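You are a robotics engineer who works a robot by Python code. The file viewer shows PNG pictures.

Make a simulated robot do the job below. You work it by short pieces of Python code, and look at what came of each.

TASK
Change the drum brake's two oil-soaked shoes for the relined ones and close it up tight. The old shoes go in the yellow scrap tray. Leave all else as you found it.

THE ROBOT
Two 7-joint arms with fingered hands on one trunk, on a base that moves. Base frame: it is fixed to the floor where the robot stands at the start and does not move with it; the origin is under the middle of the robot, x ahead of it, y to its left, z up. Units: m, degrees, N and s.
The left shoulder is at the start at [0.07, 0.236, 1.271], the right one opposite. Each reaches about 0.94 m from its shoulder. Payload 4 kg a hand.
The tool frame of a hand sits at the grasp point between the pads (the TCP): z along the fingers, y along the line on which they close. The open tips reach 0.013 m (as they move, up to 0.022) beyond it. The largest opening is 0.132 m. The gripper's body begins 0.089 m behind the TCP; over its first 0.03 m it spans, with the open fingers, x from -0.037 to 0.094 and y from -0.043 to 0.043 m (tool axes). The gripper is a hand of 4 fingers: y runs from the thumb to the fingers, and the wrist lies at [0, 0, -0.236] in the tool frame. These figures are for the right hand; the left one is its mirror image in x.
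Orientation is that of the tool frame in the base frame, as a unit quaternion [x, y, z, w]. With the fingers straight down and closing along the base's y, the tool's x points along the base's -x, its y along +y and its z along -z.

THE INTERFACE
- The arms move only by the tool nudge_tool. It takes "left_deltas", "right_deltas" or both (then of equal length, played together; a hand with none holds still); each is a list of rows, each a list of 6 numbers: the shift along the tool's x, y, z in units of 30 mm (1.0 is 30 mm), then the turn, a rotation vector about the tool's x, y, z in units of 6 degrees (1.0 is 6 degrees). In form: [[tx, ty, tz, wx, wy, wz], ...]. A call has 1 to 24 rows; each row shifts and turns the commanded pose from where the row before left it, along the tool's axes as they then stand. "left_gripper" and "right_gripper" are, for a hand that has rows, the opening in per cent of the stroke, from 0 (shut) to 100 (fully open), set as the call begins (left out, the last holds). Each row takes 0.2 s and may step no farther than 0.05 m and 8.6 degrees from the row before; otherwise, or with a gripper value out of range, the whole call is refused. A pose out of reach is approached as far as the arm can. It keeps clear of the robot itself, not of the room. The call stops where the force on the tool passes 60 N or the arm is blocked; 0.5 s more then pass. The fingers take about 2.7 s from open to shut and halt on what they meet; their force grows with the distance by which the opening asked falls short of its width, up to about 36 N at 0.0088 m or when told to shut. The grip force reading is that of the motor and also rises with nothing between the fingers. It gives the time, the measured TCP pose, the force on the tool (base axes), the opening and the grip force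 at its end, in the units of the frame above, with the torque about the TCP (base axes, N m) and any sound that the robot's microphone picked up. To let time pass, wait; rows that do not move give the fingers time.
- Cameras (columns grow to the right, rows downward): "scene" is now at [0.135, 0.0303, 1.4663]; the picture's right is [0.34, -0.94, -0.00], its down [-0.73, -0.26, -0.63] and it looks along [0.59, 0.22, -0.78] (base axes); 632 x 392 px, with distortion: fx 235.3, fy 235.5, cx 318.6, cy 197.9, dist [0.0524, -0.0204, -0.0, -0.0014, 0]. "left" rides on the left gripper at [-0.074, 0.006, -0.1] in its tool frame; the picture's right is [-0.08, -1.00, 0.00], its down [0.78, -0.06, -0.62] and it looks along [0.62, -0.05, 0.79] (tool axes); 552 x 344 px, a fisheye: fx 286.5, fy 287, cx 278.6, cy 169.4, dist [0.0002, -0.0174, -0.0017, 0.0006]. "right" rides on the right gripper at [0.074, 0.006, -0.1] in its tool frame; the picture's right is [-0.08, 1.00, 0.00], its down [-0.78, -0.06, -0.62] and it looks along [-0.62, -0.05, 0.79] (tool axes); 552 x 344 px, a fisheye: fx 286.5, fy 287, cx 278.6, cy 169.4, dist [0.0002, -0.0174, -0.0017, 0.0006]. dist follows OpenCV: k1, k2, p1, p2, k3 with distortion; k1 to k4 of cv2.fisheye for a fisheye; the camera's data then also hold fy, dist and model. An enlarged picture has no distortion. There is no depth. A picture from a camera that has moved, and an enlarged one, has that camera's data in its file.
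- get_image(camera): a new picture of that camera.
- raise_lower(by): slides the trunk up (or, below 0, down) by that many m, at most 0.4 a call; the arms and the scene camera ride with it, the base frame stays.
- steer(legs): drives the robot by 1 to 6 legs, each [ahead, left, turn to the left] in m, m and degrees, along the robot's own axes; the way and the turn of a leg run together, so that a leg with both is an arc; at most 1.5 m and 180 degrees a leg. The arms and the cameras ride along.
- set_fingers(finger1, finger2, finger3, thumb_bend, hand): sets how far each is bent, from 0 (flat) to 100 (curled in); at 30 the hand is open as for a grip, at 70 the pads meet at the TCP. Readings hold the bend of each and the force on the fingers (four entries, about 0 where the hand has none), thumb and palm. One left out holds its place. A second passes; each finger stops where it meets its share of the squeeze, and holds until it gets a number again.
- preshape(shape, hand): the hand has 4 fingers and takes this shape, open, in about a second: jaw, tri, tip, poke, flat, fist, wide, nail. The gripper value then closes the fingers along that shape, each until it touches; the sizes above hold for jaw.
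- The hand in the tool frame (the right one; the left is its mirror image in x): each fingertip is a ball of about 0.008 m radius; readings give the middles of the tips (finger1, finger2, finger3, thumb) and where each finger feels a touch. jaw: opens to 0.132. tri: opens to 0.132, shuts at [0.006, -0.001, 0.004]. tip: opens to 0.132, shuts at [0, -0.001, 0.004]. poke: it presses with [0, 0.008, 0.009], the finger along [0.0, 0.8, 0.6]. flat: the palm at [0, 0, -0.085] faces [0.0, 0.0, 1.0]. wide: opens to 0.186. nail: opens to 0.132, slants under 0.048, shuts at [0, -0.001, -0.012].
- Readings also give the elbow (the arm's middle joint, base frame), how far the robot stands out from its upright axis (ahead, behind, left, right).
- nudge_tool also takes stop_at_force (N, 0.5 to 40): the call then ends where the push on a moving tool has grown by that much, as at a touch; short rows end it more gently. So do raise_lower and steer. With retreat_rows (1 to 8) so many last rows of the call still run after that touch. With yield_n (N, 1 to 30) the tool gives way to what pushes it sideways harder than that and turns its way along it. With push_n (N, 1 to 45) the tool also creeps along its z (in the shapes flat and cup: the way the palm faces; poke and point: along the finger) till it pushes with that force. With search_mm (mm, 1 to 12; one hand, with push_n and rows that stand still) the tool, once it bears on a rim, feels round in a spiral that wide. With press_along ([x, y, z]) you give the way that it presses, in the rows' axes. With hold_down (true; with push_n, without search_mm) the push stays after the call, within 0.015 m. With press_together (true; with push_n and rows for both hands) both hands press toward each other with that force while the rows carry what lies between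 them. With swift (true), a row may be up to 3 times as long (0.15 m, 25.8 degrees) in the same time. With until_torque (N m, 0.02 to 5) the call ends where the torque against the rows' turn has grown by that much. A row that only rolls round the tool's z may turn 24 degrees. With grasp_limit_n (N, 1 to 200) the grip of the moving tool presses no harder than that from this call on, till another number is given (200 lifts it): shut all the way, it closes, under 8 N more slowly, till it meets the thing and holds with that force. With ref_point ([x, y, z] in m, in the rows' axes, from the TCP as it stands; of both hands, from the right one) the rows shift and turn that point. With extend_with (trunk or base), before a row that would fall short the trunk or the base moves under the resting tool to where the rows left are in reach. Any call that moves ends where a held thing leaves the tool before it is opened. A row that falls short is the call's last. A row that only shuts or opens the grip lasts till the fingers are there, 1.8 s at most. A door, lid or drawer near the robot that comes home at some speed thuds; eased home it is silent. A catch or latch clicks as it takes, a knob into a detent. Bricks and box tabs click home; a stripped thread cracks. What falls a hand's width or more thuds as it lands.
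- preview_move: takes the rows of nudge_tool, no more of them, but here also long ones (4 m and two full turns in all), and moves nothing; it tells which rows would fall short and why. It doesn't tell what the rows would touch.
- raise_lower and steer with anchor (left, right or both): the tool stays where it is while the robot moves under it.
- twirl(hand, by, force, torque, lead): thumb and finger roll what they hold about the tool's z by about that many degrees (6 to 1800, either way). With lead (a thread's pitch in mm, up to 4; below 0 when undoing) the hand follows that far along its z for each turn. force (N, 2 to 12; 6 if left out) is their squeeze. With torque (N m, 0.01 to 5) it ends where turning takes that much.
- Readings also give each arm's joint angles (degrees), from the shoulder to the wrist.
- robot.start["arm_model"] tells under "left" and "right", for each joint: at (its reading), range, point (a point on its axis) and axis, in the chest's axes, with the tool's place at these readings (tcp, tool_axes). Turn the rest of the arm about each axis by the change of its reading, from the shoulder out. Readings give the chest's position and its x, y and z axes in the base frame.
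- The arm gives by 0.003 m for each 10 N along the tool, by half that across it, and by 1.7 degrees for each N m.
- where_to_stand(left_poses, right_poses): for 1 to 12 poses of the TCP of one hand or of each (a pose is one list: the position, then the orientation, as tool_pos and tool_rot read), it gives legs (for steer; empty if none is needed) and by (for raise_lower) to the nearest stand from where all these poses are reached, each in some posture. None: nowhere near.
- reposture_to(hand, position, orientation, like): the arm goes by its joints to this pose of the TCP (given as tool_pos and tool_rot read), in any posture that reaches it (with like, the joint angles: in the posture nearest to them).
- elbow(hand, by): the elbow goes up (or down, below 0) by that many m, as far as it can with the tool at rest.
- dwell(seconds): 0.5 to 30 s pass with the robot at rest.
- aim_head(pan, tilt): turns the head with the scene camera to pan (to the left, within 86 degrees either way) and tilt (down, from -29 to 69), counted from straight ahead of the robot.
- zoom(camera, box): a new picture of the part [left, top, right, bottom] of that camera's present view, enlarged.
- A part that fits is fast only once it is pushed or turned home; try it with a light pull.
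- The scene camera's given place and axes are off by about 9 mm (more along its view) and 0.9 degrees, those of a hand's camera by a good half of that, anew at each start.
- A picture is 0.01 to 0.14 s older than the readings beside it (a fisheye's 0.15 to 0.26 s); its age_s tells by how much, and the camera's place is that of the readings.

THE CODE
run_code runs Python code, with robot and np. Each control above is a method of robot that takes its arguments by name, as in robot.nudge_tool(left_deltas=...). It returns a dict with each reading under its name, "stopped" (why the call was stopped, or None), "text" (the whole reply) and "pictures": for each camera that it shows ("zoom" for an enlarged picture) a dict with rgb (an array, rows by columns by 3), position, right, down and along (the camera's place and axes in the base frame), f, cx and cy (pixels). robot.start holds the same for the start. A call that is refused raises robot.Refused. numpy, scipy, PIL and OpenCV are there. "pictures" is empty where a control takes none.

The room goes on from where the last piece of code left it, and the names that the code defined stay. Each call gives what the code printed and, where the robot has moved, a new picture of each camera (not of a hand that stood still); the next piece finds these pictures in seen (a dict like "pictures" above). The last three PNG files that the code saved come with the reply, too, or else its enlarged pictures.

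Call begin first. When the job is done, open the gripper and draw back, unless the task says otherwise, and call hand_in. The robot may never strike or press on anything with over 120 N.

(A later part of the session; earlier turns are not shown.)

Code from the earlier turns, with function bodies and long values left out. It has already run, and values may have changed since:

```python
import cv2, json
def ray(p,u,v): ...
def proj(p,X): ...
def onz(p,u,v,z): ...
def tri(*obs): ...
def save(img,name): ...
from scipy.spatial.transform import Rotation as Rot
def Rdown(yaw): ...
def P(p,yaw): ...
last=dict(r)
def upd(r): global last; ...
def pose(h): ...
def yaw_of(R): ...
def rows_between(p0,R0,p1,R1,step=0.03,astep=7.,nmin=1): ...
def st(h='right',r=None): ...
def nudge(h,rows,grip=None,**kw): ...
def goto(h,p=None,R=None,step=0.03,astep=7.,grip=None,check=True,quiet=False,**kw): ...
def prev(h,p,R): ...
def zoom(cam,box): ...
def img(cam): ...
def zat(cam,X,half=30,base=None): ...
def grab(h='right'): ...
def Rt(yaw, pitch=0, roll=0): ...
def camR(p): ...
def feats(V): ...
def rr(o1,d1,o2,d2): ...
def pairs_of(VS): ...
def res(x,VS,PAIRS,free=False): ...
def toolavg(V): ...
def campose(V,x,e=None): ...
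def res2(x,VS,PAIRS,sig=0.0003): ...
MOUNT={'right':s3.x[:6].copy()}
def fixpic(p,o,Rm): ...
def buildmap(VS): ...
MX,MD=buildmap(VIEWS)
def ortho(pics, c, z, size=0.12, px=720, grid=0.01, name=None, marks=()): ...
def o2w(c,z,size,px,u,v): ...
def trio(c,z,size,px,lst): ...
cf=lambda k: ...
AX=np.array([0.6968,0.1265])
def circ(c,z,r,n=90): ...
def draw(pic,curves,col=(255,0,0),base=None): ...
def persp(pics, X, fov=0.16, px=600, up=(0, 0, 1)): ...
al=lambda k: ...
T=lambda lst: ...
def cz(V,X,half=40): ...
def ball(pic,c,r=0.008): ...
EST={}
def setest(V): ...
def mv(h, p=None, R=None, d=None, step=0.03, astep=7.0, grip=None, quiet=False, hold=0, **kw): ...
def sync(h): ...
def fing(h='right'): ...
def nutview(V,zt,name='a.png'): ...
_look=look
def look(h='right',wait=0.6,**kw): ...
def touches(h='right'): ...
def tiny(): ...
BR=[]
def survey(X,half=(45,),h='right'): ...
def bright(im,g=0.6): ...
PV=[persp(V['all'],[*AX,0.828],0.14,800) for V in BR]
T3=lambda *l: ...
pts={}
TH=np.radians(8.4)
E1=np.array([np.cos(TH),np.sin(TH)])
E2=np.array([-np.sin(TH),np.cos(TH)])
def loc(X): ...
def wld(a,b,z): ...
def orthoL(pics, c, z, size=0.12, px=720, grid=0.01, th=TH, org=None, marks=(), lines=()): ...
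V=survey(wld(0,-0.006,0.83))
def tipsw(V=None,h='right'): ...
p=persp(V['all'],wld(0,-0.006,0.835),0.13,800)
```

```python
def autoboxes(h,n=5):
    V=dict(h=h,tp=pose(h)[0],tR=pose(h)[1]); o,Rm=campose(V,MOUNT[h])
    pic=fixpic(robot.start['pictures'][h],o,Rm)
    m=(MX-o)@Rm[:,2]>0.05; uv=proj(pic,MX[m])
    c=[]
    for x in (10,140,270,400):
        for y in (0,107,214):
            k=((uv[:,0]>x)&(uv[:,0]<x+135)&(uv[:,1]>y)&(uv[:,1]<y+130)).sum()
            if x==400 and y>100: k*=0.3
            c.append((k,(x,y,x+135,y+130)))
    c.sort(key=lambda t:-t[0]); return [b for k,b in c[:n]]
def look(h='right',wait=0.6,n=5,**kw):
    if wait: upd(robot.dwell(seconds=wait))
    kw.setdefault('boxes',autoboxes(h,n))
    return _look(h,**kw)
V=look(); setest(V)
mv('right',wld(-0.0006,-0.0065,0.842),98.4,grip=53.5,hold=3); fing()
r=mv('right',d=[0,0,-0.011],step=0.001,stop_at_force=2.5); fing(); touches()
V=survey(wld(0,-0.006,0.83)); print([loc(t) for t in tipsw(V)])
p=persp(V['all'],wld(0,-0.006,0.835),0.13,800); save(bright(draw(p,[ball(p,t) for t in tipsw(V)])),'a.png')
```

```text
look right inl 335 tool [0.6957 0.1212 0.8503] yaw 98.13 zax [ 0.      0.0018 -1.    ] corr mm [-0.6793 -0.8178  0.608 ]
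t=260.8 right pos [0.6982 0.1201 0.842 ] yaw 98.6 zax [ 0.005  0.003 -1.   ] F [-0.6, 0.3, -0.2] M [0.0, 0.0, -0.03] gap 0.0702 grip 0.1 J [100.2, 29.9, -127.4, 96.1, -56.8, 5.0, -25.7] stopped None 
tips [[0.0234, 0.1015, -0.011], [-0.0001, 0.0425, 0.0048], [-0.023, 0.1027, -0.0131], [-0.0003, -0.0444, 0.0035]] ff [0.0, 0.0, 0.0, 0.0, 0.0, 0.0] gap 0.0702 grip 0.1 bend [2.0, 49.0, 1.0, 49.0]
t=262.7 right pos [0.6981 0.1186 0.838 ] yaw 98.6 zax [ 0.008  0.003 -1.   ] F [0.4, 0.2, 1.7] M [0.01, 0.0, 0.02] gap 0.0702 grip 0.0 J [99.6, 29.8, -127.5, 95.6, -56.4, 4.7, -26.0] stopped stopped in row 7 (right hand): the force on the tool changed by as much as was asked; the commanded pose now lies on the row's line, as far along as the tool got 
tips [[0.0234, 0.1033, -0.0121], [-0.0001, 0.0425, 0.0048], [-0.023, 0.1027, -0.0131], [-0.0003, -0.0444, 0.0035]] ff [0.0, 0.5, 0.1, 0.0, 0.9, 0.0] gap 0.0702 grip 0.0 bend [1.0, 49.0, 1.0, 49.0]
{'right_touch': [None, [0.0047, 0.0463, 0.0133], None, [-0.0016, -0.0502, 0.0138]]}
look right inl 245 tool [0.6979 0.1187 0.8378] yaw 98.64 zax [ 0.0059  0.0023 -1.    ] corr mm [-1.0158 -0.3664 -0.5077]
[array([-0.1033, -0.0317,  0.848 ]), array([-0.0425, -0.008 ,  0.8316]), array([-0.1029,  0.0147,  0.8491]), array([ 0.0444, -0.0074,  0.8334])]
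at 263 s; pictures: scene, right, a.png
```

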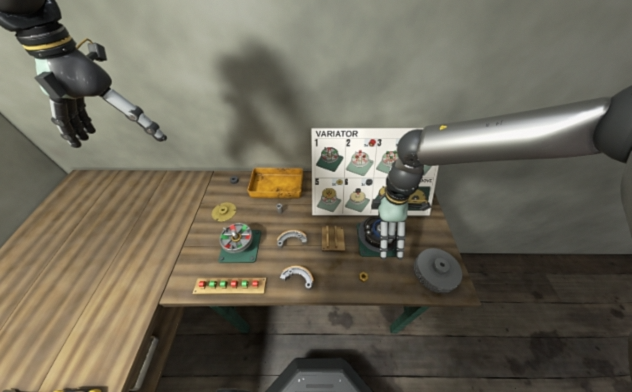

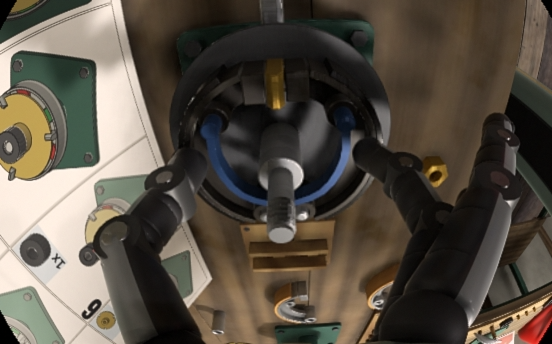

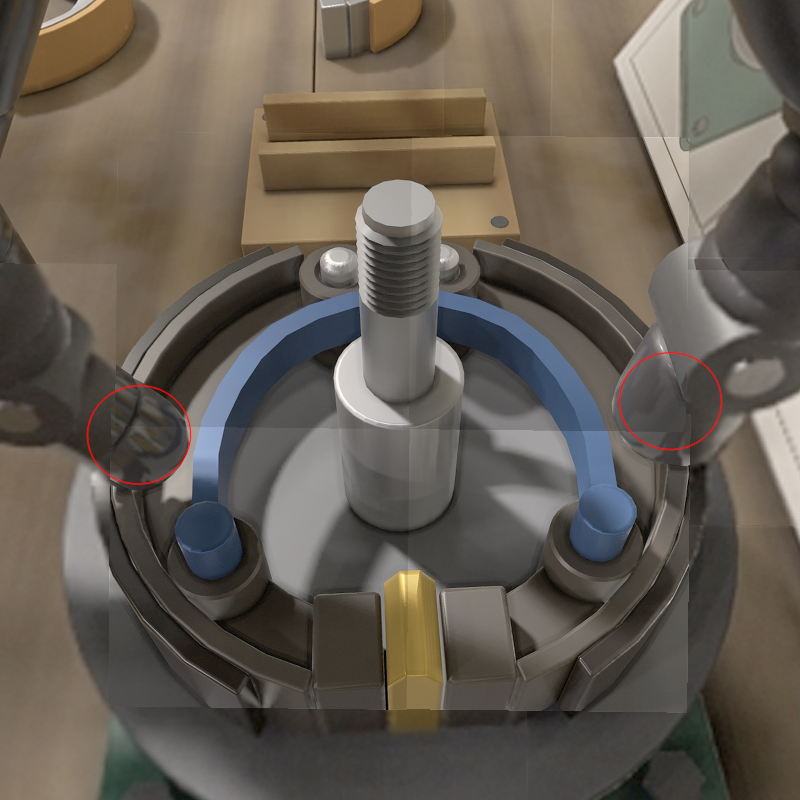

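```python
mv('right',d=[-0.0008,0.0005,0])
r=nudge('right',[[0]*6]*6,push_n=5); st(); fing(); touches()
r=nudge('right',[[0]*6]*10,grip=0,grasp_limit_n=18,push_n=5); st(); fing(); touches()
V=survey(wld(0,-0.006,0.83)); print([loc(t) for t in tipsw(V)]); fing(); touches(); st()
p=persp(V['all'],wld(0,-0.006,0.835),0.13,800); save(bright(draw(p,[ball(p,t) for t in tipsw(V)])),'a.png')
```

```text
t=264.1 right pos [0.6977 0.1172 0.8375] yaw 98.6 zax [ 0.005  0.003 -1.   ] F [0.3, 0.2, 0.3] M [-0.01, 0.03, 0.0] gap 0.0707 grip 0.0 J [99.6, 29.8, -127.5, 95.8, -56.5, 4.7, -25.9] stopped None 
t=265.5 right pos [0.6964 0.1194 0.8376] yaw 98.6 zax [ 0.008  0.003 -1.   ] F [-0.3, 0.5, 4.9] M [0.03, -0.23, 0.0] gap 0.07 grip 0.0 J [99.5, 29.8, -127.4, 95.6, -56.4, 4.6, -26.0] stopped None 
tips [[0.0234, 0.1033, -0.0121], [-0.0001, 0.0425, 0.0048], [-0.023, 0.1027, -0.0131], [-0.0003, -0.045, 0.0027]] ff [0.0, 0.4, 0.1, 0.0, 4.3, 0.0] gap 0.07 grip 0.0 bend [1.0, 49.0, 1.0, 49.0]
{'right_touch': [None, [0.0051, 0.0461, 0.0124], None, [-0.0019, -0.0497, 0.0131]]}
t=268.8 right pos [0.6975 0.1181 0.8361] yaw 98.6 zax [ 0.003  0.    -1.   ] F [1.0, 1.6, 3.4] M [-0.03, 0.01, -0.01] gap 0.0712 grip 17.9 J [99.3, 29.6, -127.4, 95.2, -56.5, 4.9, -26.1] stopped None 
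tips [[0.023, 0.0766, 0.0043], [-0.0003, 0.0364, 0.0057], [-0.023, 0.0781, 0.0043], [-0.0001, -0.0406, 0.0029]] ff [0.0, 17.4, 0.0, 0.1, 18.5, 0.0] gap 0.0712 grip 17.9 bend [27.0, 53.0, 26.0, 48.0]
{'right_touch': [None, [0.0007, 0.0313, 0.0055], None, [-0.0002, -0.0345, 0.003]]}
look right inl 202 tool [0.6973 0.1199 0.8358] yaw 98.62 zax [ 0.0029  0.0016 -1.    ] corr mm [-0.2518  0.696  -0.1318]
[array([-0.0769, -0.0299,  0.8301]), array([-0.0368, -0.0064,  0.8288]), array([-0.0786,  0.0161,  0.8301]), array([ 0.0402, -0.0063,  0.8318])]
tips [[0.023, 0.0766, 0.0043], [-0.0003, 0.0364, 0.0057], [-0.023, 0.0781, 0.0043], [-0.0001, -0.0406, 0.0029]] ff [0.1, 17.3, 0.0, 0.1, 18.4, 0.0] gap 0.0717 grip 18.5 bend [27.0, 53.0, 26.0, 47.0]
{'right_touch': [None, [0.001, 0.0317, 0.0051], None, [0.0011, -0.0344, 0.0031]]}
t=269.4 right pos [0.6974 0.1181 0.8361] yaw 98.6 zax [ 0.003  0.    -1.   ] F [1.3, 0.3, 4.0] M [0.01, 0.02, -0.02] gap 0.0717 grip 18.5 J [99.3, 29.6, -127.3, 95.2, -56.5, 4.9, -26.1] stopped None
at 269 s; pictures: scene, a.png
```

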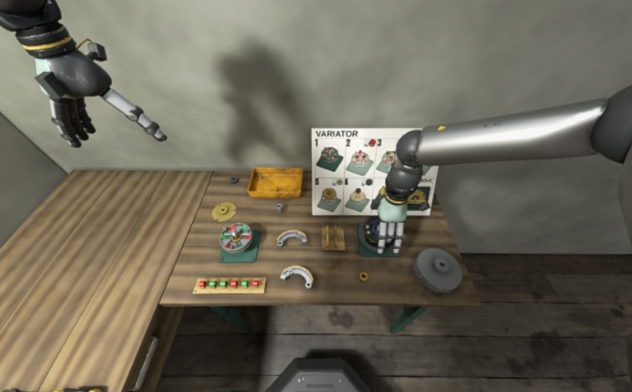

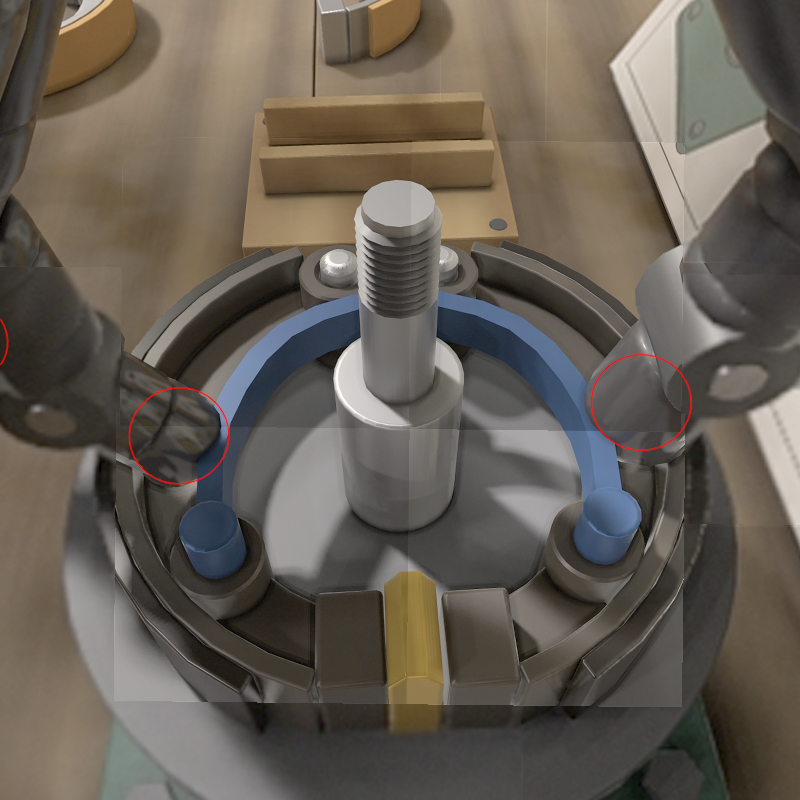

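```python
r=nudge('right',[[0]*6]*8,grip=0,grasp_limit_n=2); st(); fing(); touches()
r=nudge('right',[[0]*6]*8,push_n=8); st(); fing(); touches()
r=nudge('right',[[0]*6]*10,grip=0,grasp_limit_n=18); st(); fing(); touches()
V=survey(wld(0,-0.006,0.83)); print([loc(t) for t in tipsw(V)]); fing(); touches(); st()
p=persp(V['all'],wld(0,-0.006,0.835),0.13,800); save(bright(draw(p,[ball(p,t) for t in tipsw(V)])),'a.png')
```

```text
t=271.5 right pos [0.6971 0.1181 0.8363] yaw 98.6 zax [ 0.003  0.    -1.   ] F [-0.9, 0.2, 4.7] M [0.02, -0.03, -0.02] gap 0.0621 grip 2.4 J [99.3, 29.6, -127.3, 95.3, -56.5, 4.9, -26.1] stopped None 
tips [[0.0229, 0.0941, -0.0062], [-0.0006, 0.038, 0.007], [-0.0235, 0.0969, -0.0068], [-0.0004, -0.0411, 0.0044]] ff [0.0, 3.2, 0.0, 0.0, 7.7, 0.0] gap 0.0621 grip 2.4 bend [10.0, 52.0, 6.0, 51.0]
{'right_touch': [None, [0.0013, 0.0329, 0.0058], None, [0.0023, -0.0377, 0.0061]]}
t=273.2 right pos [0.6974 0.1183 0.8356] yaw 98.5 zax [ 0.008  0.001 -1.   ] F [-1.6, 0.0, 7.1] M [-0.02, -0.18, -0.03] gap 0.062 grip 2.2 J [99.2, 29.6, -127.3, 95.2, -56.4, 4.6, -26.1] stopped None 
tips [[0.0236, 0.0949, -0.0054], [-0.0012, 0.0392, 0.006], [-0.0232, 0.0934, -0.0046], [0.0004, -0.041, 0.003]] ff [0.0, 3.4, 0.1, 0.0, 10.1, 0.0] gap 0.062 grip 2.2 bend [10.0, 51.0, 9.0, 51.0]
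{'right_touch': [None, [0.0007, 0.0331, 0.0057], None, [0.0034, -0.0397, 0.007]]}
t=275.3 right pos [0.6985 0.1202 0.835 ] yaw 98.4 zax [ 0.003  0.003 -1.   ] F [-0.4, -0.2, 5.8] M [0.0, -0.08, -0.04] gap 0.0595 grip 18.5 J [99.1, 29.5, -127.3, 95.0, -56.4, 4.8, -26.2] stopped None 
tips [[0.0231, 0.0787, 0.0036], [0.0002, 0.0377, 0.0054], [-0.0234, 0.0882, 0.0005], [-0.0001, -0.0397, 0.0031]] ff [0.0, 16.9, 0.0, 0.1, 17.1, 0.0] gap 0.0595 grip 18.5 bend [26.0, 52.0, 16.0, 51.0]
{'right_touch': [None, [0.0015, 0.0337, 0.005], None, [0.0011, -0.0334, 0.0034]]}
look right inl 212 tool [0.6975 0.1204 0.8344] yaw 98.59 zax [ 0.0047  0.0022 -1.    ] corr mm [-0.7932  0.0932 -0.0152]
[array([-0.0788, -0.0295,  0.8292]), array([-0.0379, -0.0064,  0.8276]), array([-0.0885,  0.017 ,  0.8323]), array([ 0.0395, -0.0059,  0.8303])]
tips [[0.0231, 0.0787, 0.0036], [0.0002, 0.0377, 0.0054], [-0.0234, 0.0882, 0.0005], [-0.0001, -0.0397, 0.0031]] ff [0.1, 17.0, 0.0, 0.0, 17.1, 0.0] gap 0.0595 grip 17.9 bend [26.0, 52.0, 16.0, 51.0]
{'right_touch': [None, [0.0013, 0.0331, 0.0044], None, [0.0011, -0.0336, 0.0028]]}
t=275.9 right pos [0.6985 0.1202 0.835 ] yaw 98.4 zax [ 0.003  0.003 -1.   ] F [0.8, 1.5, 6.3] M [0.02, -0.08, -0.01] gap 0.0595 grip 17.9 J [99.1, 29.5, -127.4, 95.0, -56.4, 4.8, -26.2] stopped None
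at 276 s; pictures: scene, right, a.png
```

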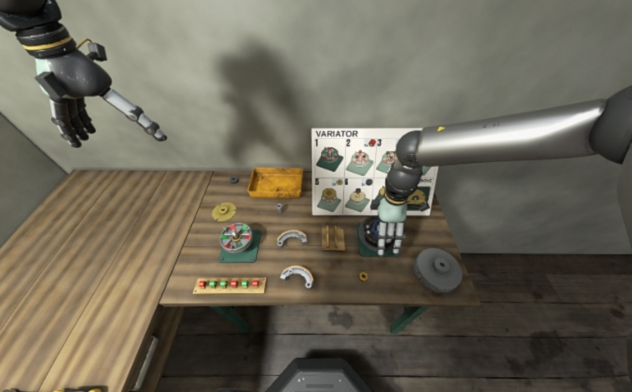

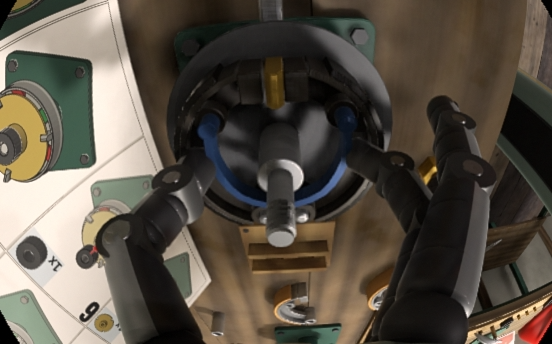

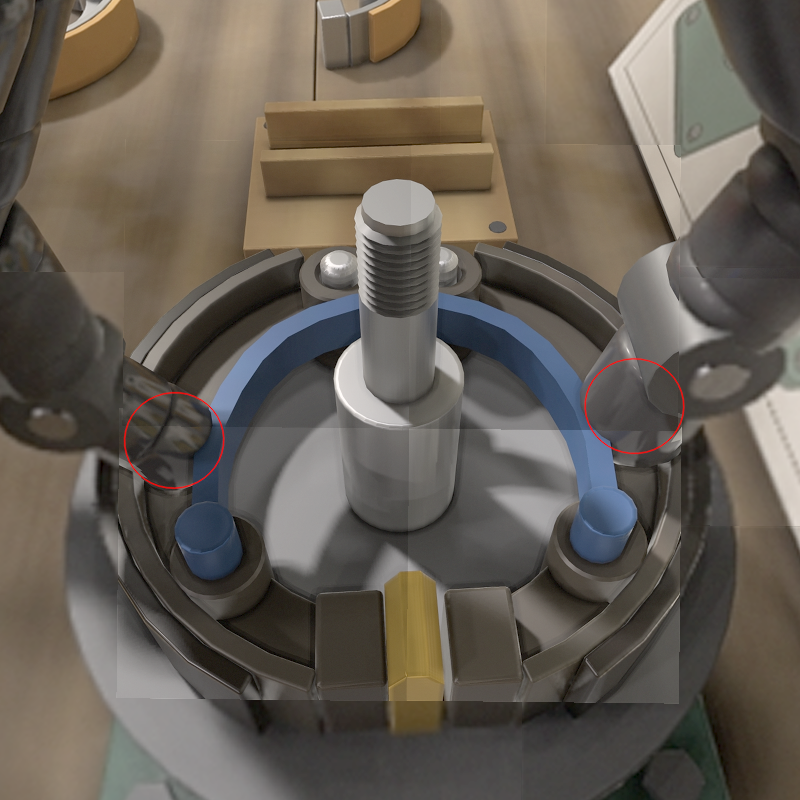

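```python
def mf(h='right'): return np.array(last.get(h+'_mean force',last[h+'_wrist_force']),float)
for k in range(6):
    r=mv('right',d=[0,0,0.0015],hold=3,quiet=True); print(k,r['right_tool_pos'],mf(),r['right_moment'],r['right_finger_gap'],r.get('sound'),r['stopped'])
    if mf()[2]<-8 or r['stopped']: break
fing(); touches()
V=survey(wld(0,-0.006,0.835))
p=persp(V['all'],wld(0,-0.006,0.835),0.13,800); save(bright(p['rgb']),'a.png')
```

```text
0 [0.6972, 0.1184, 0.8343] [0.27 1.37 2.46] [0.02, -0.04, 0.05] 0.0595 None None
1 [0.6972, 0.118, 0.8346] [-0.09  1.43  0.31] [0.01, -0.07, 0.03] 0.0595 None None
2 [0.6972, 0.1183, 0.8347] [0.15 0.29 0.19] [0.04, -0.01, 0.01] 0.0595 None None
3 [0.6976, 0.118, 0.8382] [0.01 0.08 0.05] [0.01, 0.01, 0.03] 0.0595 None None
4 [0.6978, 0.1197, 0.8385] [-0.06  0.19  0.67] [0.0, -0.03, -0.02] 0.0595 None None
5 [0.6997, 0.1191, 0.8395] [-0.02  0.22 -0.52] [-0.02, 0.01, 0.01] 0.0595 None None
tips [[0.0231, 0.0787, 0.0036], [0.0002, 0.0377, 0.0054], [-0.0234, 0.0882, 0.0005], [-0.0001, -0.0397, 0.0031]] ff [0.0, 16.8, 0.1, 0.1, 16.9, 0.0] gap 0.0595 grip 18.2 bend [26.0, 52.0, 16.0, 51.0]
{'right_touch': [None, [0.0009, 0.0338, 0.0054], None, [0.0013, -0.033, 0.0032]]}
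look right inl 258 tool [0.6972 0.1199 0.8405] yaw 98.60 zax [ 0.0017  0.0012 -1.    ] corr mm [-2.0237 -0.255   0.4748]
at 282 s; pictures: scene, right, a.png
```

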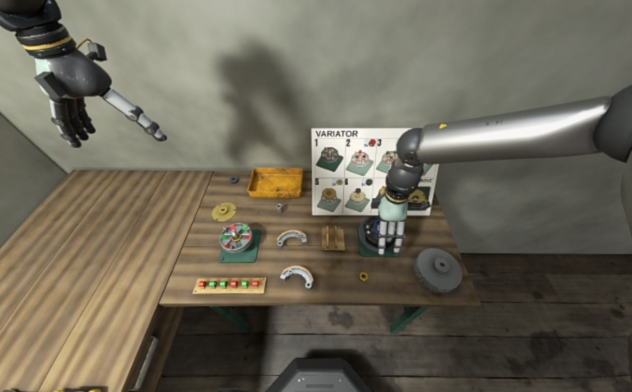

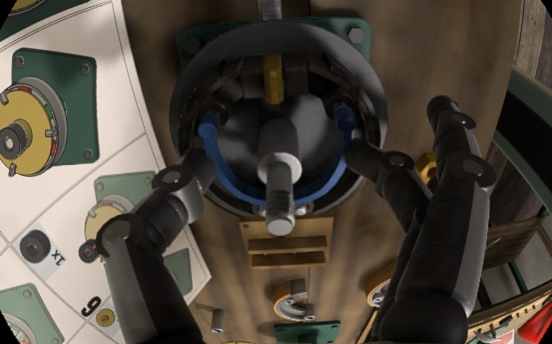

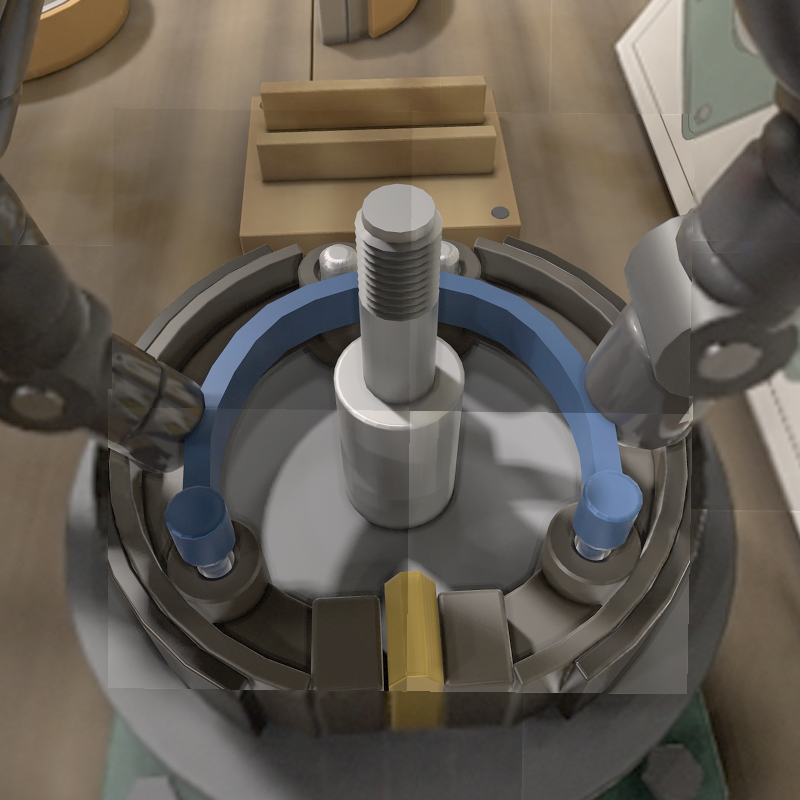

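```python
SPR_SEAT=(np.array([0.6975,0.1204,0.8350]),Rdown(98.6))
r=mv('right',d=[0,0,0.014],step=0.002,stop_at_force=4)
V=survey(wld(0,-0.015,0.84)); SPV=V
p=persp(V['all'],wld(0,-0.012,0.84),0.11,800); save(bright(p['rgb']),'a.png'); fing()
r=mv('right',d=[0,0,0.06],step=0.008,stop_at_force=4)
```

```text
t=283.9 right pos [0.6969 0.1191 0.8542] yaw 98.4 zax [ 0.001  0.002 -1.   ] F [0.4, 0.0, -0.5] M [-0.01, 0.0, -0.04] gap 0.0595 grip 18.1 J [101.3, 30.5, -126.4, 96.9, -58.3, 5.9, -25.6] stopped None 
look right inl 379 tool [0.6967 0.119  0.8544] yaw 98.60 zax [ 0.0013  0.0012 -1.    ] corr mm [-1.3911 -0.1022 -0.1103]
tips [[0.0231, 0.0787, 0.0036], [0.0002, 0.0377, 0.0054], [-0.0234, 0.0882, 0.0005], [-0.0001, -0.0397, 0.0031]] ff [0.1, 16.9, 0.0, 0.1, 16.8, 0.0] gap 0.0595 grip 18.2 bend [26.0, 52.0, 16.0, 51.0]
t=287.4 right pos [0.6962 0.1192 0.9135] yaw 98.4 zax [ 0.001  0.002 -1.   ] F [-0.4, 0.3, 0.0] M [-0.02, -0.07, -0.01] gap 0.0595 grip 17.8 J [107.3, 32.5, -123.5, 100.7, -63.7, 9.8, -24.4] stopped None
at 287 s; pictures: scene, right, a.png
```

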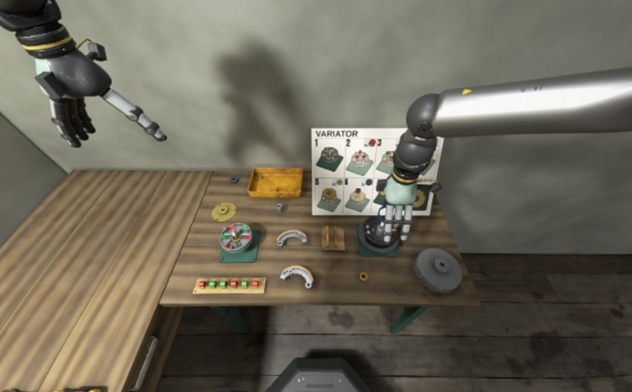

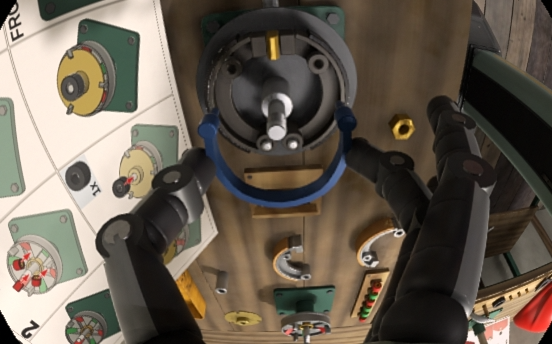

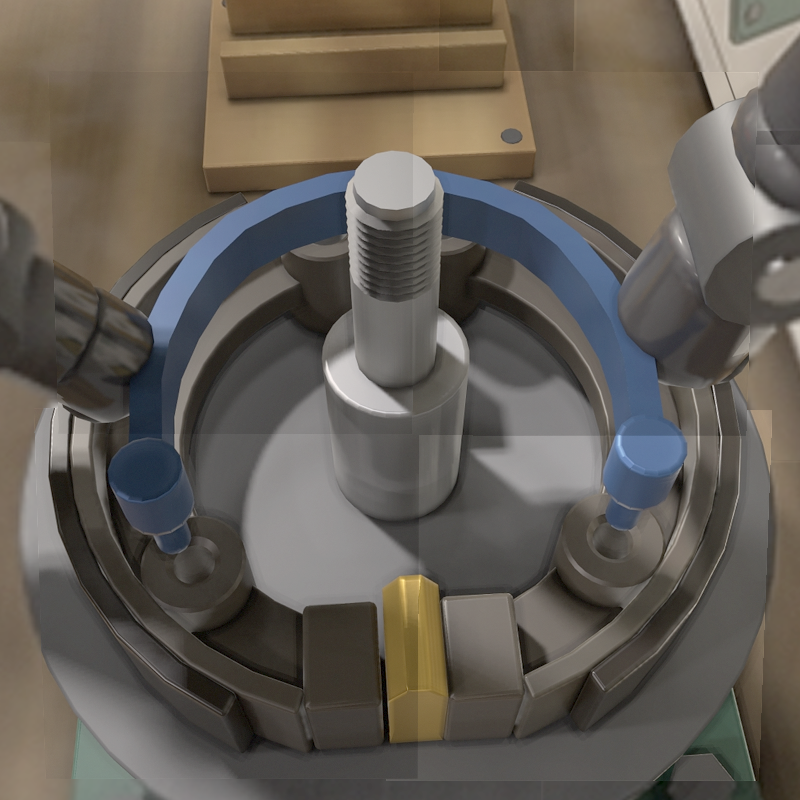

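```python
RESTP=np.array([0.6756,0.2691])
mv('right',[*RESTP,0.912],98.4,step=0.02)
mv('right',[*RESTP,0.83],98.4,step=0.015)
V=look(); setest(V)
mv('right',[*RESTP,0.808],98.4,step=0.004,stop_at_force=3)
V=survey([*RESTP,0.79])
p=persp(V['all'],[*RESTP,0.79],0.13,800); save(bright(p['rgb']),'a.png'); fing()
```

```text
t=289.6 right pos [0.6758 0.2689 0.9116] yaw 98.6 zax [ 0.  0. -1.] F [0.5, -0.6, -1.2] M [0.05, 0.01, -0.01] gap 0.0595 grip 18.0 J [103.9, 11.8, -118.0, 91.4, -64.5, 12.7, -11.5] stopped None 
t=291.1 right pos [0.6725 0.2691 0.8287] yaw 98.6 zax [ 0.  0. -1.] F [0.2, 0.4, -0.2] M [0.0, -0.03, -0.01] gap 0.0595 grip 18.1 J [95.0, 9.6, -121.6, 85.8, -59.5, 6.9, -14.0] stopped None 
look right inl 166 tool [0.6742 0.269  0.8294] yaw 98.62 zax [ 0.0021  0.0009 -1.    ] corr mm [-0.0446 -0.4245  0.0777]
t=293.4 right pos [0.6781 0.2682 0.8071] yaw 98.1 zax [ 0.    -0.003 -1.   ] F [-0.5, 0.0, -0.1] M [0.01, 0.02, -0.01] gap 0.0595 grip 18.2 J [92.5, 8.7, -122.6, 82.8, -58.2, 6.1, -14.9] stopped None 
look right inl 115 tool [0.6772 0.2688 0.8073] yaw 98.05 zax [ 0.0004 -0.0015 -1.    ] corr mm [-1.3286 -0.3147 -0.0727]
tips [[0.0231, 0.0787, 0.0036], [0.0002, 0.0377, 0.0054], [-0.0234, 0.0882, 0.0005], [-0.0001, -0.0397, 0.0031]] ff [0.0, 16.6, 0.0, 0.0, 16.5, 0.0] gap 0.0595 grip 17.6 bend [26.0, 52.0, 16.0, 51.0]
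at 294 s; pictures: scene, right, a.png
```

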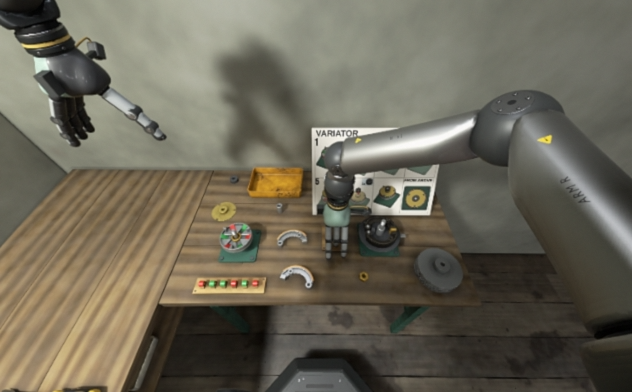

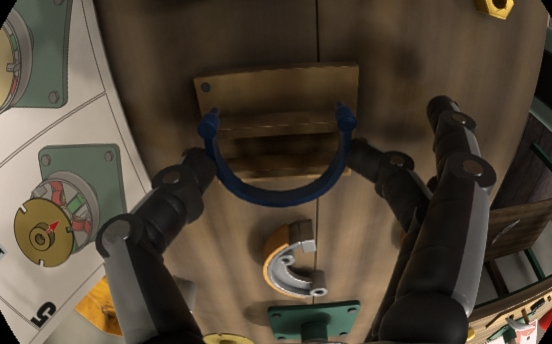

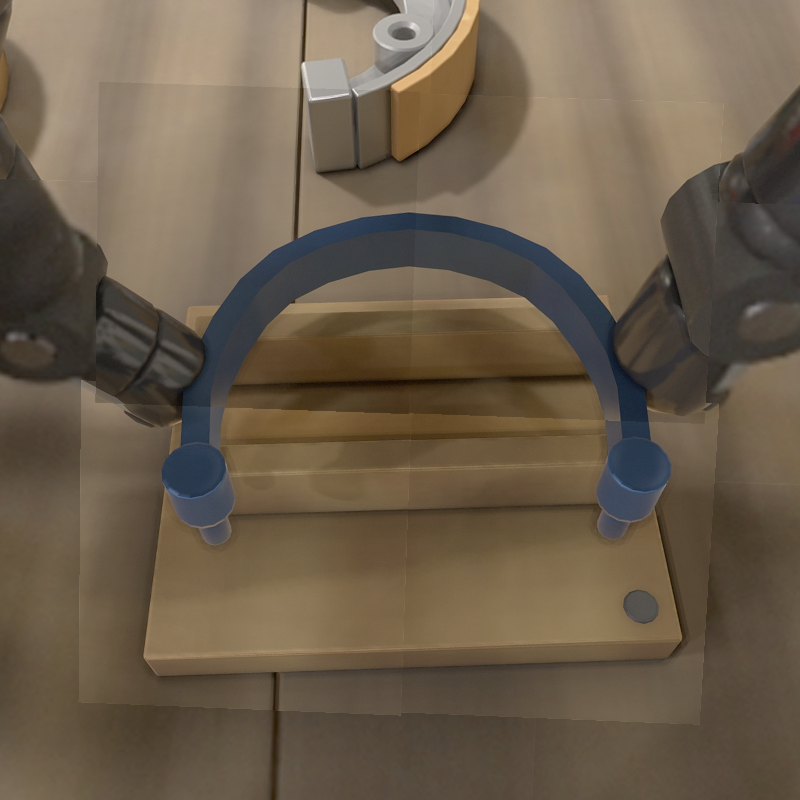

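```python
r=mv('right',[*RESTP,0.790],98.4,step=0.001,stop_at_force=2); fing(); touches()
V=survey([*RESTP,0.79])
p=persp(V['all'],[*RESTP,0.79],0.13,800); save(bright(p['rgb']),'a.png'); st()
```

```text
t=297.1 right pos [0.6762 0.2688 0.797 ] yaw 98.0 zax [ 0.    -0.003 -1.   ] F [-0.2, 0.3, 0.5] M [-0.03, 0.02, 0.01] gap 0.0595 grip 18.3 J [91.4, 8.3, -123.0, 81.8, -57.6, 5.6, -15.3] stopped stopped in row 13 (right hand): the force on the tool changed by as much as was asked; the commanded pose now lies on the row's line, as far along as the tool got 
tips [[0.0231, 0.0787, 0.0036], [0.0005, 0.0367, 0.0046], [-0.0234, 0.0882, 0.0005], [-0.0001, -0.0397, 0.0031]] ff [0.1, 17.6, 0.1, 0.1, 16.8, 0.0] gap 0.0595 grip 18.3 bend [26.0, 52.0, 16.0, 51.0]
{'right_touch': [None, [0.0015, 0.0335, 0.0046], None, [0.0012, -0.0333, 0.0027]]}
look right inl 126 tool [0.6759 0.2696 0.7972] yaw 97.99 zax [-0.0008 -0.0019 -1.    ] corr mm [-0.924   0.1077  0.0298]
t=297.7 right pos [0.6762 0.2688 0.7971] yaw 98.0 zax [-0.001 -0.002 -1.   ] F [-0.5, 0.9, 0.1] M [0.0, 0.02, -0.03] gap 0.0595 grip 17.9 J [91.4, 8.3, -123.0, 81.9, -57.6, 5.6, -15.3] stopped None
at 298 s; pictures: scene, right, a.png
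```

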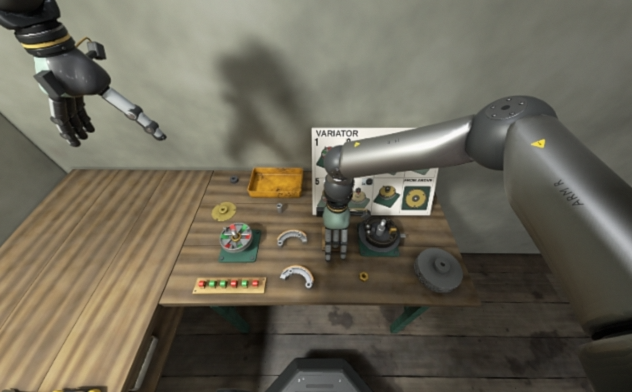

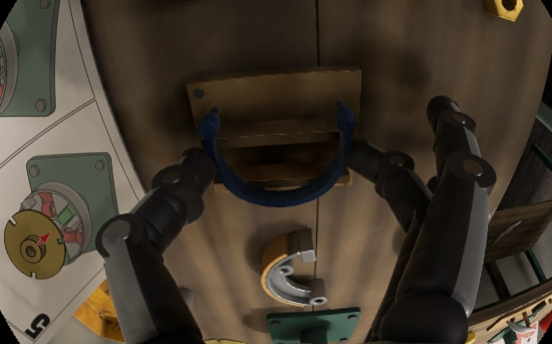

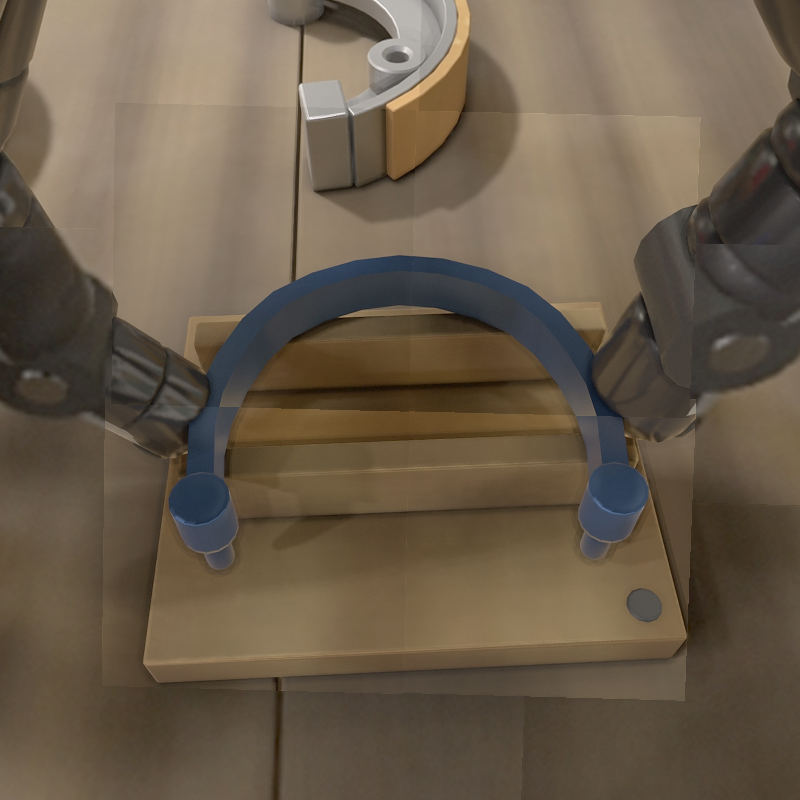

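```python
mv('right',grip=62,hold=8); fing()
mv('right',d=[0,0,0.03],step=0.006)
V=survey([*RESTP,0.79]); RESTV=V
p=persp(V['all'],[*RESTP,0.79],0.13,600); save(bright(p['rgb']),'b.png')
mv('right',[*RESTP,0.92],98.4)
mv('right',[0.675,0.125,0.93],Rt(8.5,20),grip=80)
V=survey([*AX,0.82]); OLDV=V
save(bright(orthoL(V['all'],[0,0],0.8216,0.12,960,0.005)),'a.png')
```

```text
t=300.6 right pos [0.6764 0.2685 0.797 ] yaw 98.1 zax [ 0.    -0.003 -1.   ] F [-0.6, -0.9, 0.5] M [0.0, -0.01, -0.01] gap 0.0816 grip 0.0 J [91.4, 8.3, -123.0, 81.9, -57.6, 5.5, -15.3] stopped None 
tips [[0.0226, 0.1021, -0.0123], [0.0, 0.0489, 0.0046], [-0.0233, 0.1009, -0.011], [0.0, -0.0504, 0.0033]] ff [0.0, 0.0, 0.0, 0.0, 0.0, 0.1] gap 0.0816 grip 0.0 bend [1.0, 45.0, 2.0, 45.0]
t=302.2 right pos [0.6769 0.269  0.8292] yaw 98.0 zax [ 0.002 -0.001 -1.   ] F [0.0, 0.0, 0.0] M [-0.02, 0.0, -0.01] gap 0.0816 grip 0.0 J [94.5, 9.6, -121.1, 84.8, -60.0, 6.8, -14.2] stopped None 
look right inl 195 tool [0.6767 0.2697 0.828 ] yaw 98.04 zax [ 0.0008 -0.0007 -1.    ] corr mm [-0.9058  0.6535 -0.7121]
t=304.0 right pos [0.6762 0.2682 0.9204] yaw 98.6 zax [-0.002  0.001 -1.   ] F [0.2, 0.1, -0.4] M [0.01, 0.0, 0.02] gap 0.0816 grip 0.0 J [103.3, 12.8, -115.4, 91.6, -67.2, 12.2, -12.2] stopped None 
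t=307.3 right pos [0.6746 0.1238 0.9293] yaw 8.5 zax [-0.341 -0.053 -0.938] F [0.2, -0.1, 0.7] M [0.03, 0.02, -0.01] gap 0.1035 grip 0.0 J [105.0, 21.9, -124.7, 81.6, -75.7, 34.4, 53.5] stopped None 
look right inl 790 tool [0.6764 0.1244 0.9295] yaw 8.66 zax [-0.3407 -0.0559 -0.9385] corr mm [0.8914 0.6865 0.2268]
at 308 s; pictures: scene, right, b.png, a.png
```

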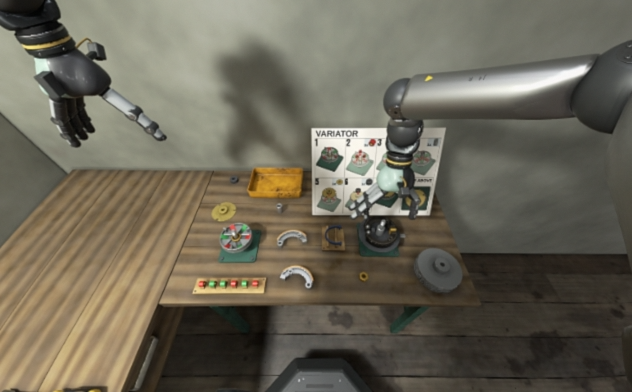

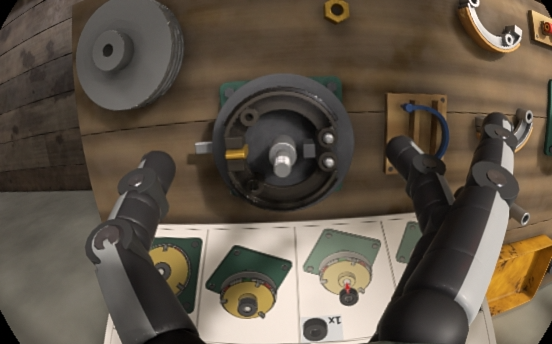

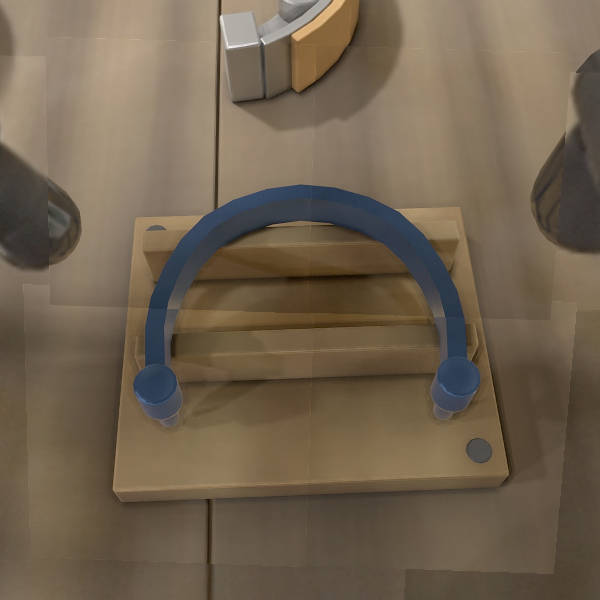

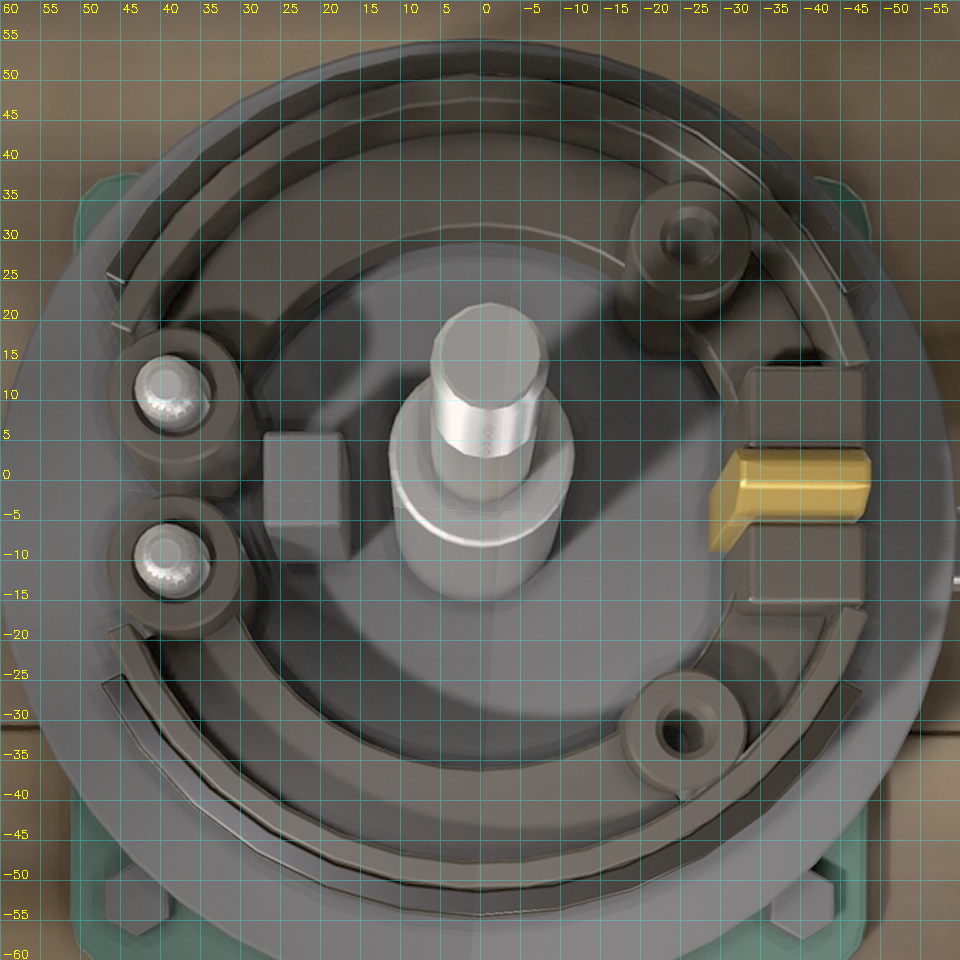

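```python
mv('right',[0.70,0.40,0.95],Rt(8.5,0))
V=look(n=4); setest(V); TV1=V
TV1['all']+= [cz(V,[0.86,0.50,0.76],75)]
mv('right',[0.70,0.33,0.95],Rt(40,0))
V=look(n=4); setest(V); TV2=V
TV2['all']+= [cz(V,[0.86,0.50,0.76],75)]
save(bright(np.hstack([ortho(v['all'],[0.85,0.5],0.785,0.3,600,0.02) for v in (TV1,TV2)]),0.8),'a.png')
for R in (Rt(8.4),Rt(8.4,-25),Rt(40,-30)): prev('right',[0.85,0.47,0.79],R)
```

```text
t=310.3 right pos [0.6998 0.4009 0.9504] yaw 8.6 zax [-0.004  0.002 -1.   ] F [0.8, -0.4, -0.1] M [-0.01, 0.02, -0.01] gap 0.1035 grip 0.1 J [103.1, -10.6, -116.3, 61.3, -70.1, 24.9, 72.9] stopped None 
look right inl 756 tool [0.6988 0.4005 0.9508] yaw 8.53 zax [-0.0037  0.0038 -1.    ] corr mm [-0.4886  0.0906  0.0684]
t=312.2 right pos [0.7    0.3298 0.9505] yaw 40.3 zax [ 0.005 -0.002 -1.   ] F [0.0, 0.0, -0.4] M [-0.02, -0.01, 0.02] gap 0.1035 grip 0.1 J [109.0, 0.4, -121.5, 79.2, -62.3, 23.8, 47.2] stopped None 
look right inl 959 tool [0.6992 0.3307 0.9514] yaw 40.12 zax [ 0.0039 -0.0027 -1.    ] corr mm [-0.6977  0.2411 -0.028 ]
right hand would fall short: row 3, 4, 5 (row 3: joint 2, 3 at its end (1 is at the shoulder); short by 0.028 m and 3.0 degrees; no clear posture reaches the last pose from here; it does with the base 0.2 m ahead and 0.0 to the left; with extend_with the robot looks for a place from which the rows are in reach)
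right fingertips at the last pose, as now bent (base frame): [[0.813, 0.567, 0.803], [0.842, 0.53, 0.785], [0.859, 0.573, 0.802], [0.86, 0.409, 0.788]]
right hand would fall short: row 4, 5 (row 4: joint 2 at its end (1 is at the shoulder); short by 0.011 m and 2.0 degrees; the last pose is in reach with the trunk moved by -0.15 m; with extend_with the robot looks for a place from which the rows are in reach)
right fingertips at the last pose, as now bent (base frame): [[0.81, 0.567, 0.792], [0.844, 0.531, 0.785], [0.852, 0.572, 0.811], [0.861, 0.409, 0.788]]
every row is in reach
right fingertips at the last pose, as now bent (base frame): [[0.765, 0.531, 0.79], [0.814, 0.519, 0.786], [0.797, 0.557, 0.812], [0.892, 0.423, 0.788]]
at 313 s; pictures: scene, right, a.png
```

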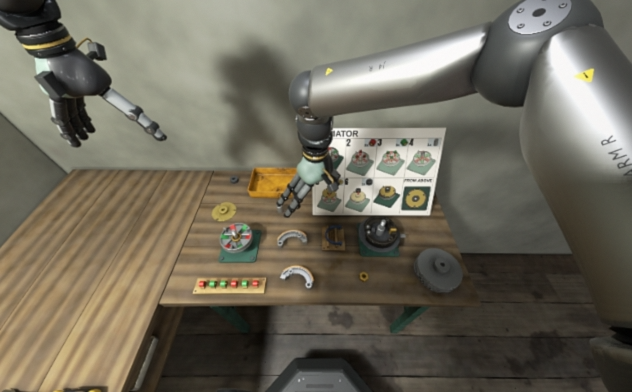

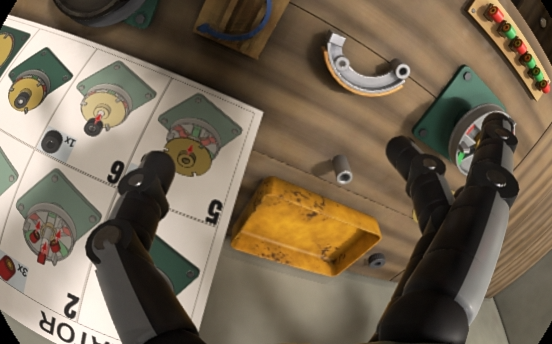

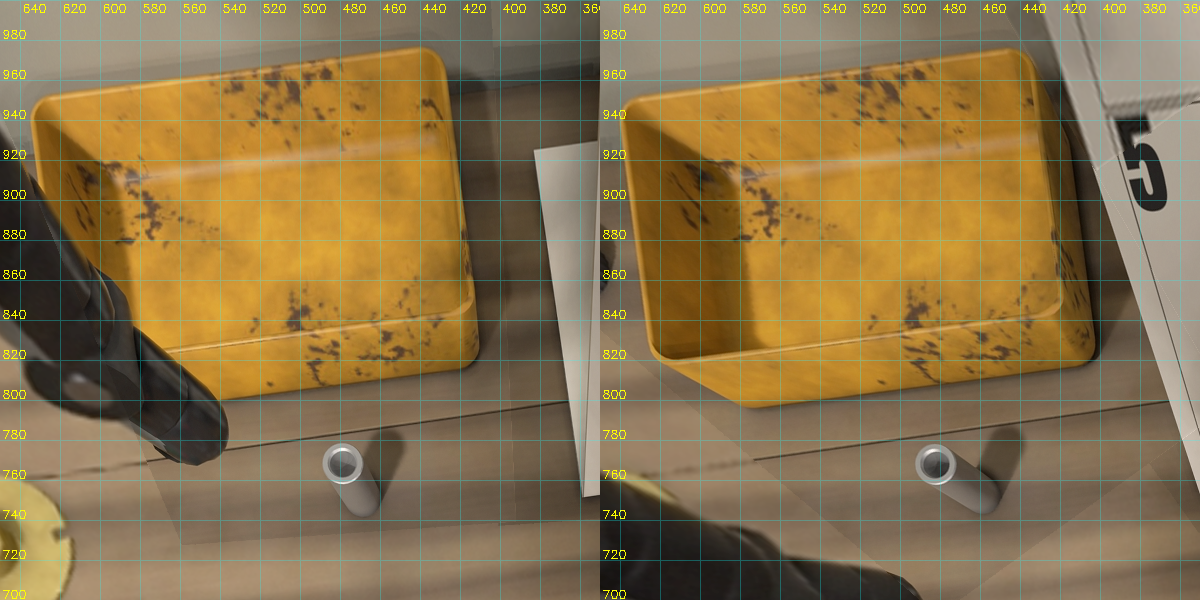

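```python
mv('right',[0.58,0.20,1.02],Rt(8.5,0))
sync('left')
prev('left',pose('left')[0]+[-0.06,-0.08,0.08],pose('left')[1])
```

```text
t=314.8 right pos [0.5805 0.1992 1.0182] yaw 8.6 zax [ 0.004  0.004 -1.   ] F [-0.3, -0.1, -0.2] M [-0.01, -0.01, 0.01] gap 0.1035 grip 0.1 J [117.5, 27.7, -110.1, 122.1, -71.2, 16.4, 92.3] stopped None 
every row is in reach
left fingertips at the last pose, as now bent (base frame): [[0.57, 0.705, 1.248], [0.547, 0.702, 1.248], [0.524, 0.699, 1.248], [0.568, 0.554, 1.249]]
at 315 s; pictures: scene, right
```

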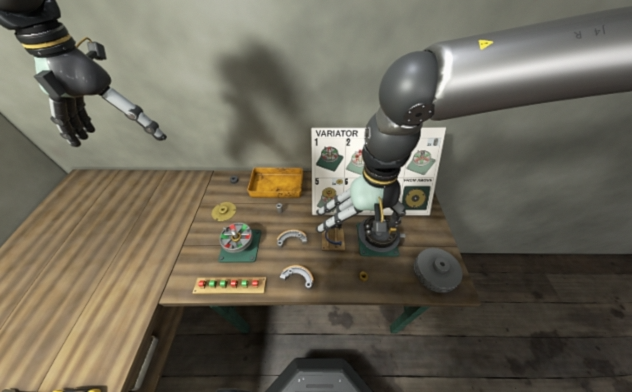

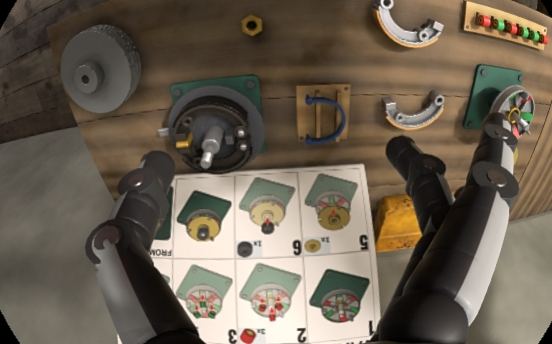

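```python
mv('left',d=[-0.06,-0.08,0.08])
r=upd(robot.steer(legs=[[0,0.075,0],[0,0,32]])); print(r['robot x, y, heading'],r['stopped']); st(); st('left')
sync('right'); sync('left')
upd(robot.aim_head(pan=-28,tilt=52))
for p,R in ((wld(-0.016,0,0.82),Rt(8.4)),([0.885,0.50,0.78],Rt(8.4)),([0.88,0.57,0.78],Rt(8.4)),([0.88,0.57,0.78],Rt(30,-10))): prev('right',p,R)
```

```text
t=316.8 left pos [0.5561 0.6277 1.2519] yaw 7.9 zax [-0.002 -0.002 -1.   ] F [-0.3, 0.0, 0.3] M [0.03, 0.0, -0.03] gap 0.1319 grip 0.1 J [-14.7, 146.5, 29.9, 102.5, -77.4, 52.8, -137.9] stopped None 
[0.1309, 0.3116, 40.2] None
t=319.6 right pos [0.5235 0.5155 1.0166] yaw 40.8 zax [ 0.     0.004 -1.   ] F [0.5, 1.1, 0.5] M [0.03, 0.0, 0.04] gap 0.1035 grip 0.1 J [117.4, 27.5, -110.2, 121.8, -71.3, 16.6, 92.2] stopped None 
t=319.6 left pos [0.2753 0.8665 1.2521] yaw 40.2 zax [ 0.001 -0.002 -1.   ] F [1.0, 0.3, 0.7] M [0.0, 0.01, 0.0] gap 0.1319 grip 0.0 J [-14.8, 146.5, 29.9, 102.4, -77.3, 52.8, -137.9] stopped None 
every row is in reach
right fingertips at the last pose, as now bent (base frame): [[0.645, 0.222, 0.832], [0.673, 0.185, 0.814], [0.69, 0.228, 0.831], [0.692, 0.063, 0.818]]
every row is in reach
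right fingertips at the last pose, as now bent (base frame): [[0.848, 0.598, 0.792], [0.877, 0.561, 0.775], [0.894, 0.604, 0.791], [0.895, 0.44, 0.778]]
right hand would fall short: row 8 (row 8: joint 3 at its end (1 is at the shoulder); short by 0.041 m and 3.0 degrees; the last pose is in reach with the trunk moved by -0.05 m; with extend_with the robot looks for a place from which the rows are in reach)
right fingertips at the last pose, as now bent (base frame): [[0.843, 0.668, 0.792], [0.872, 0.631, 0.775], [0.888, 0.674, 0.792], [0.89, 0.51, 0.778]]
every row is in reach
right fingertips at the last pose, as now bent (base frame): [[0.808, 0.647, 0.788], [0.851, 0.624, 0.775], [0.848, 0.669, 0.795], [0.912, 0.518, 0.778]]
at 321 s; pictures: scene, right, left
```

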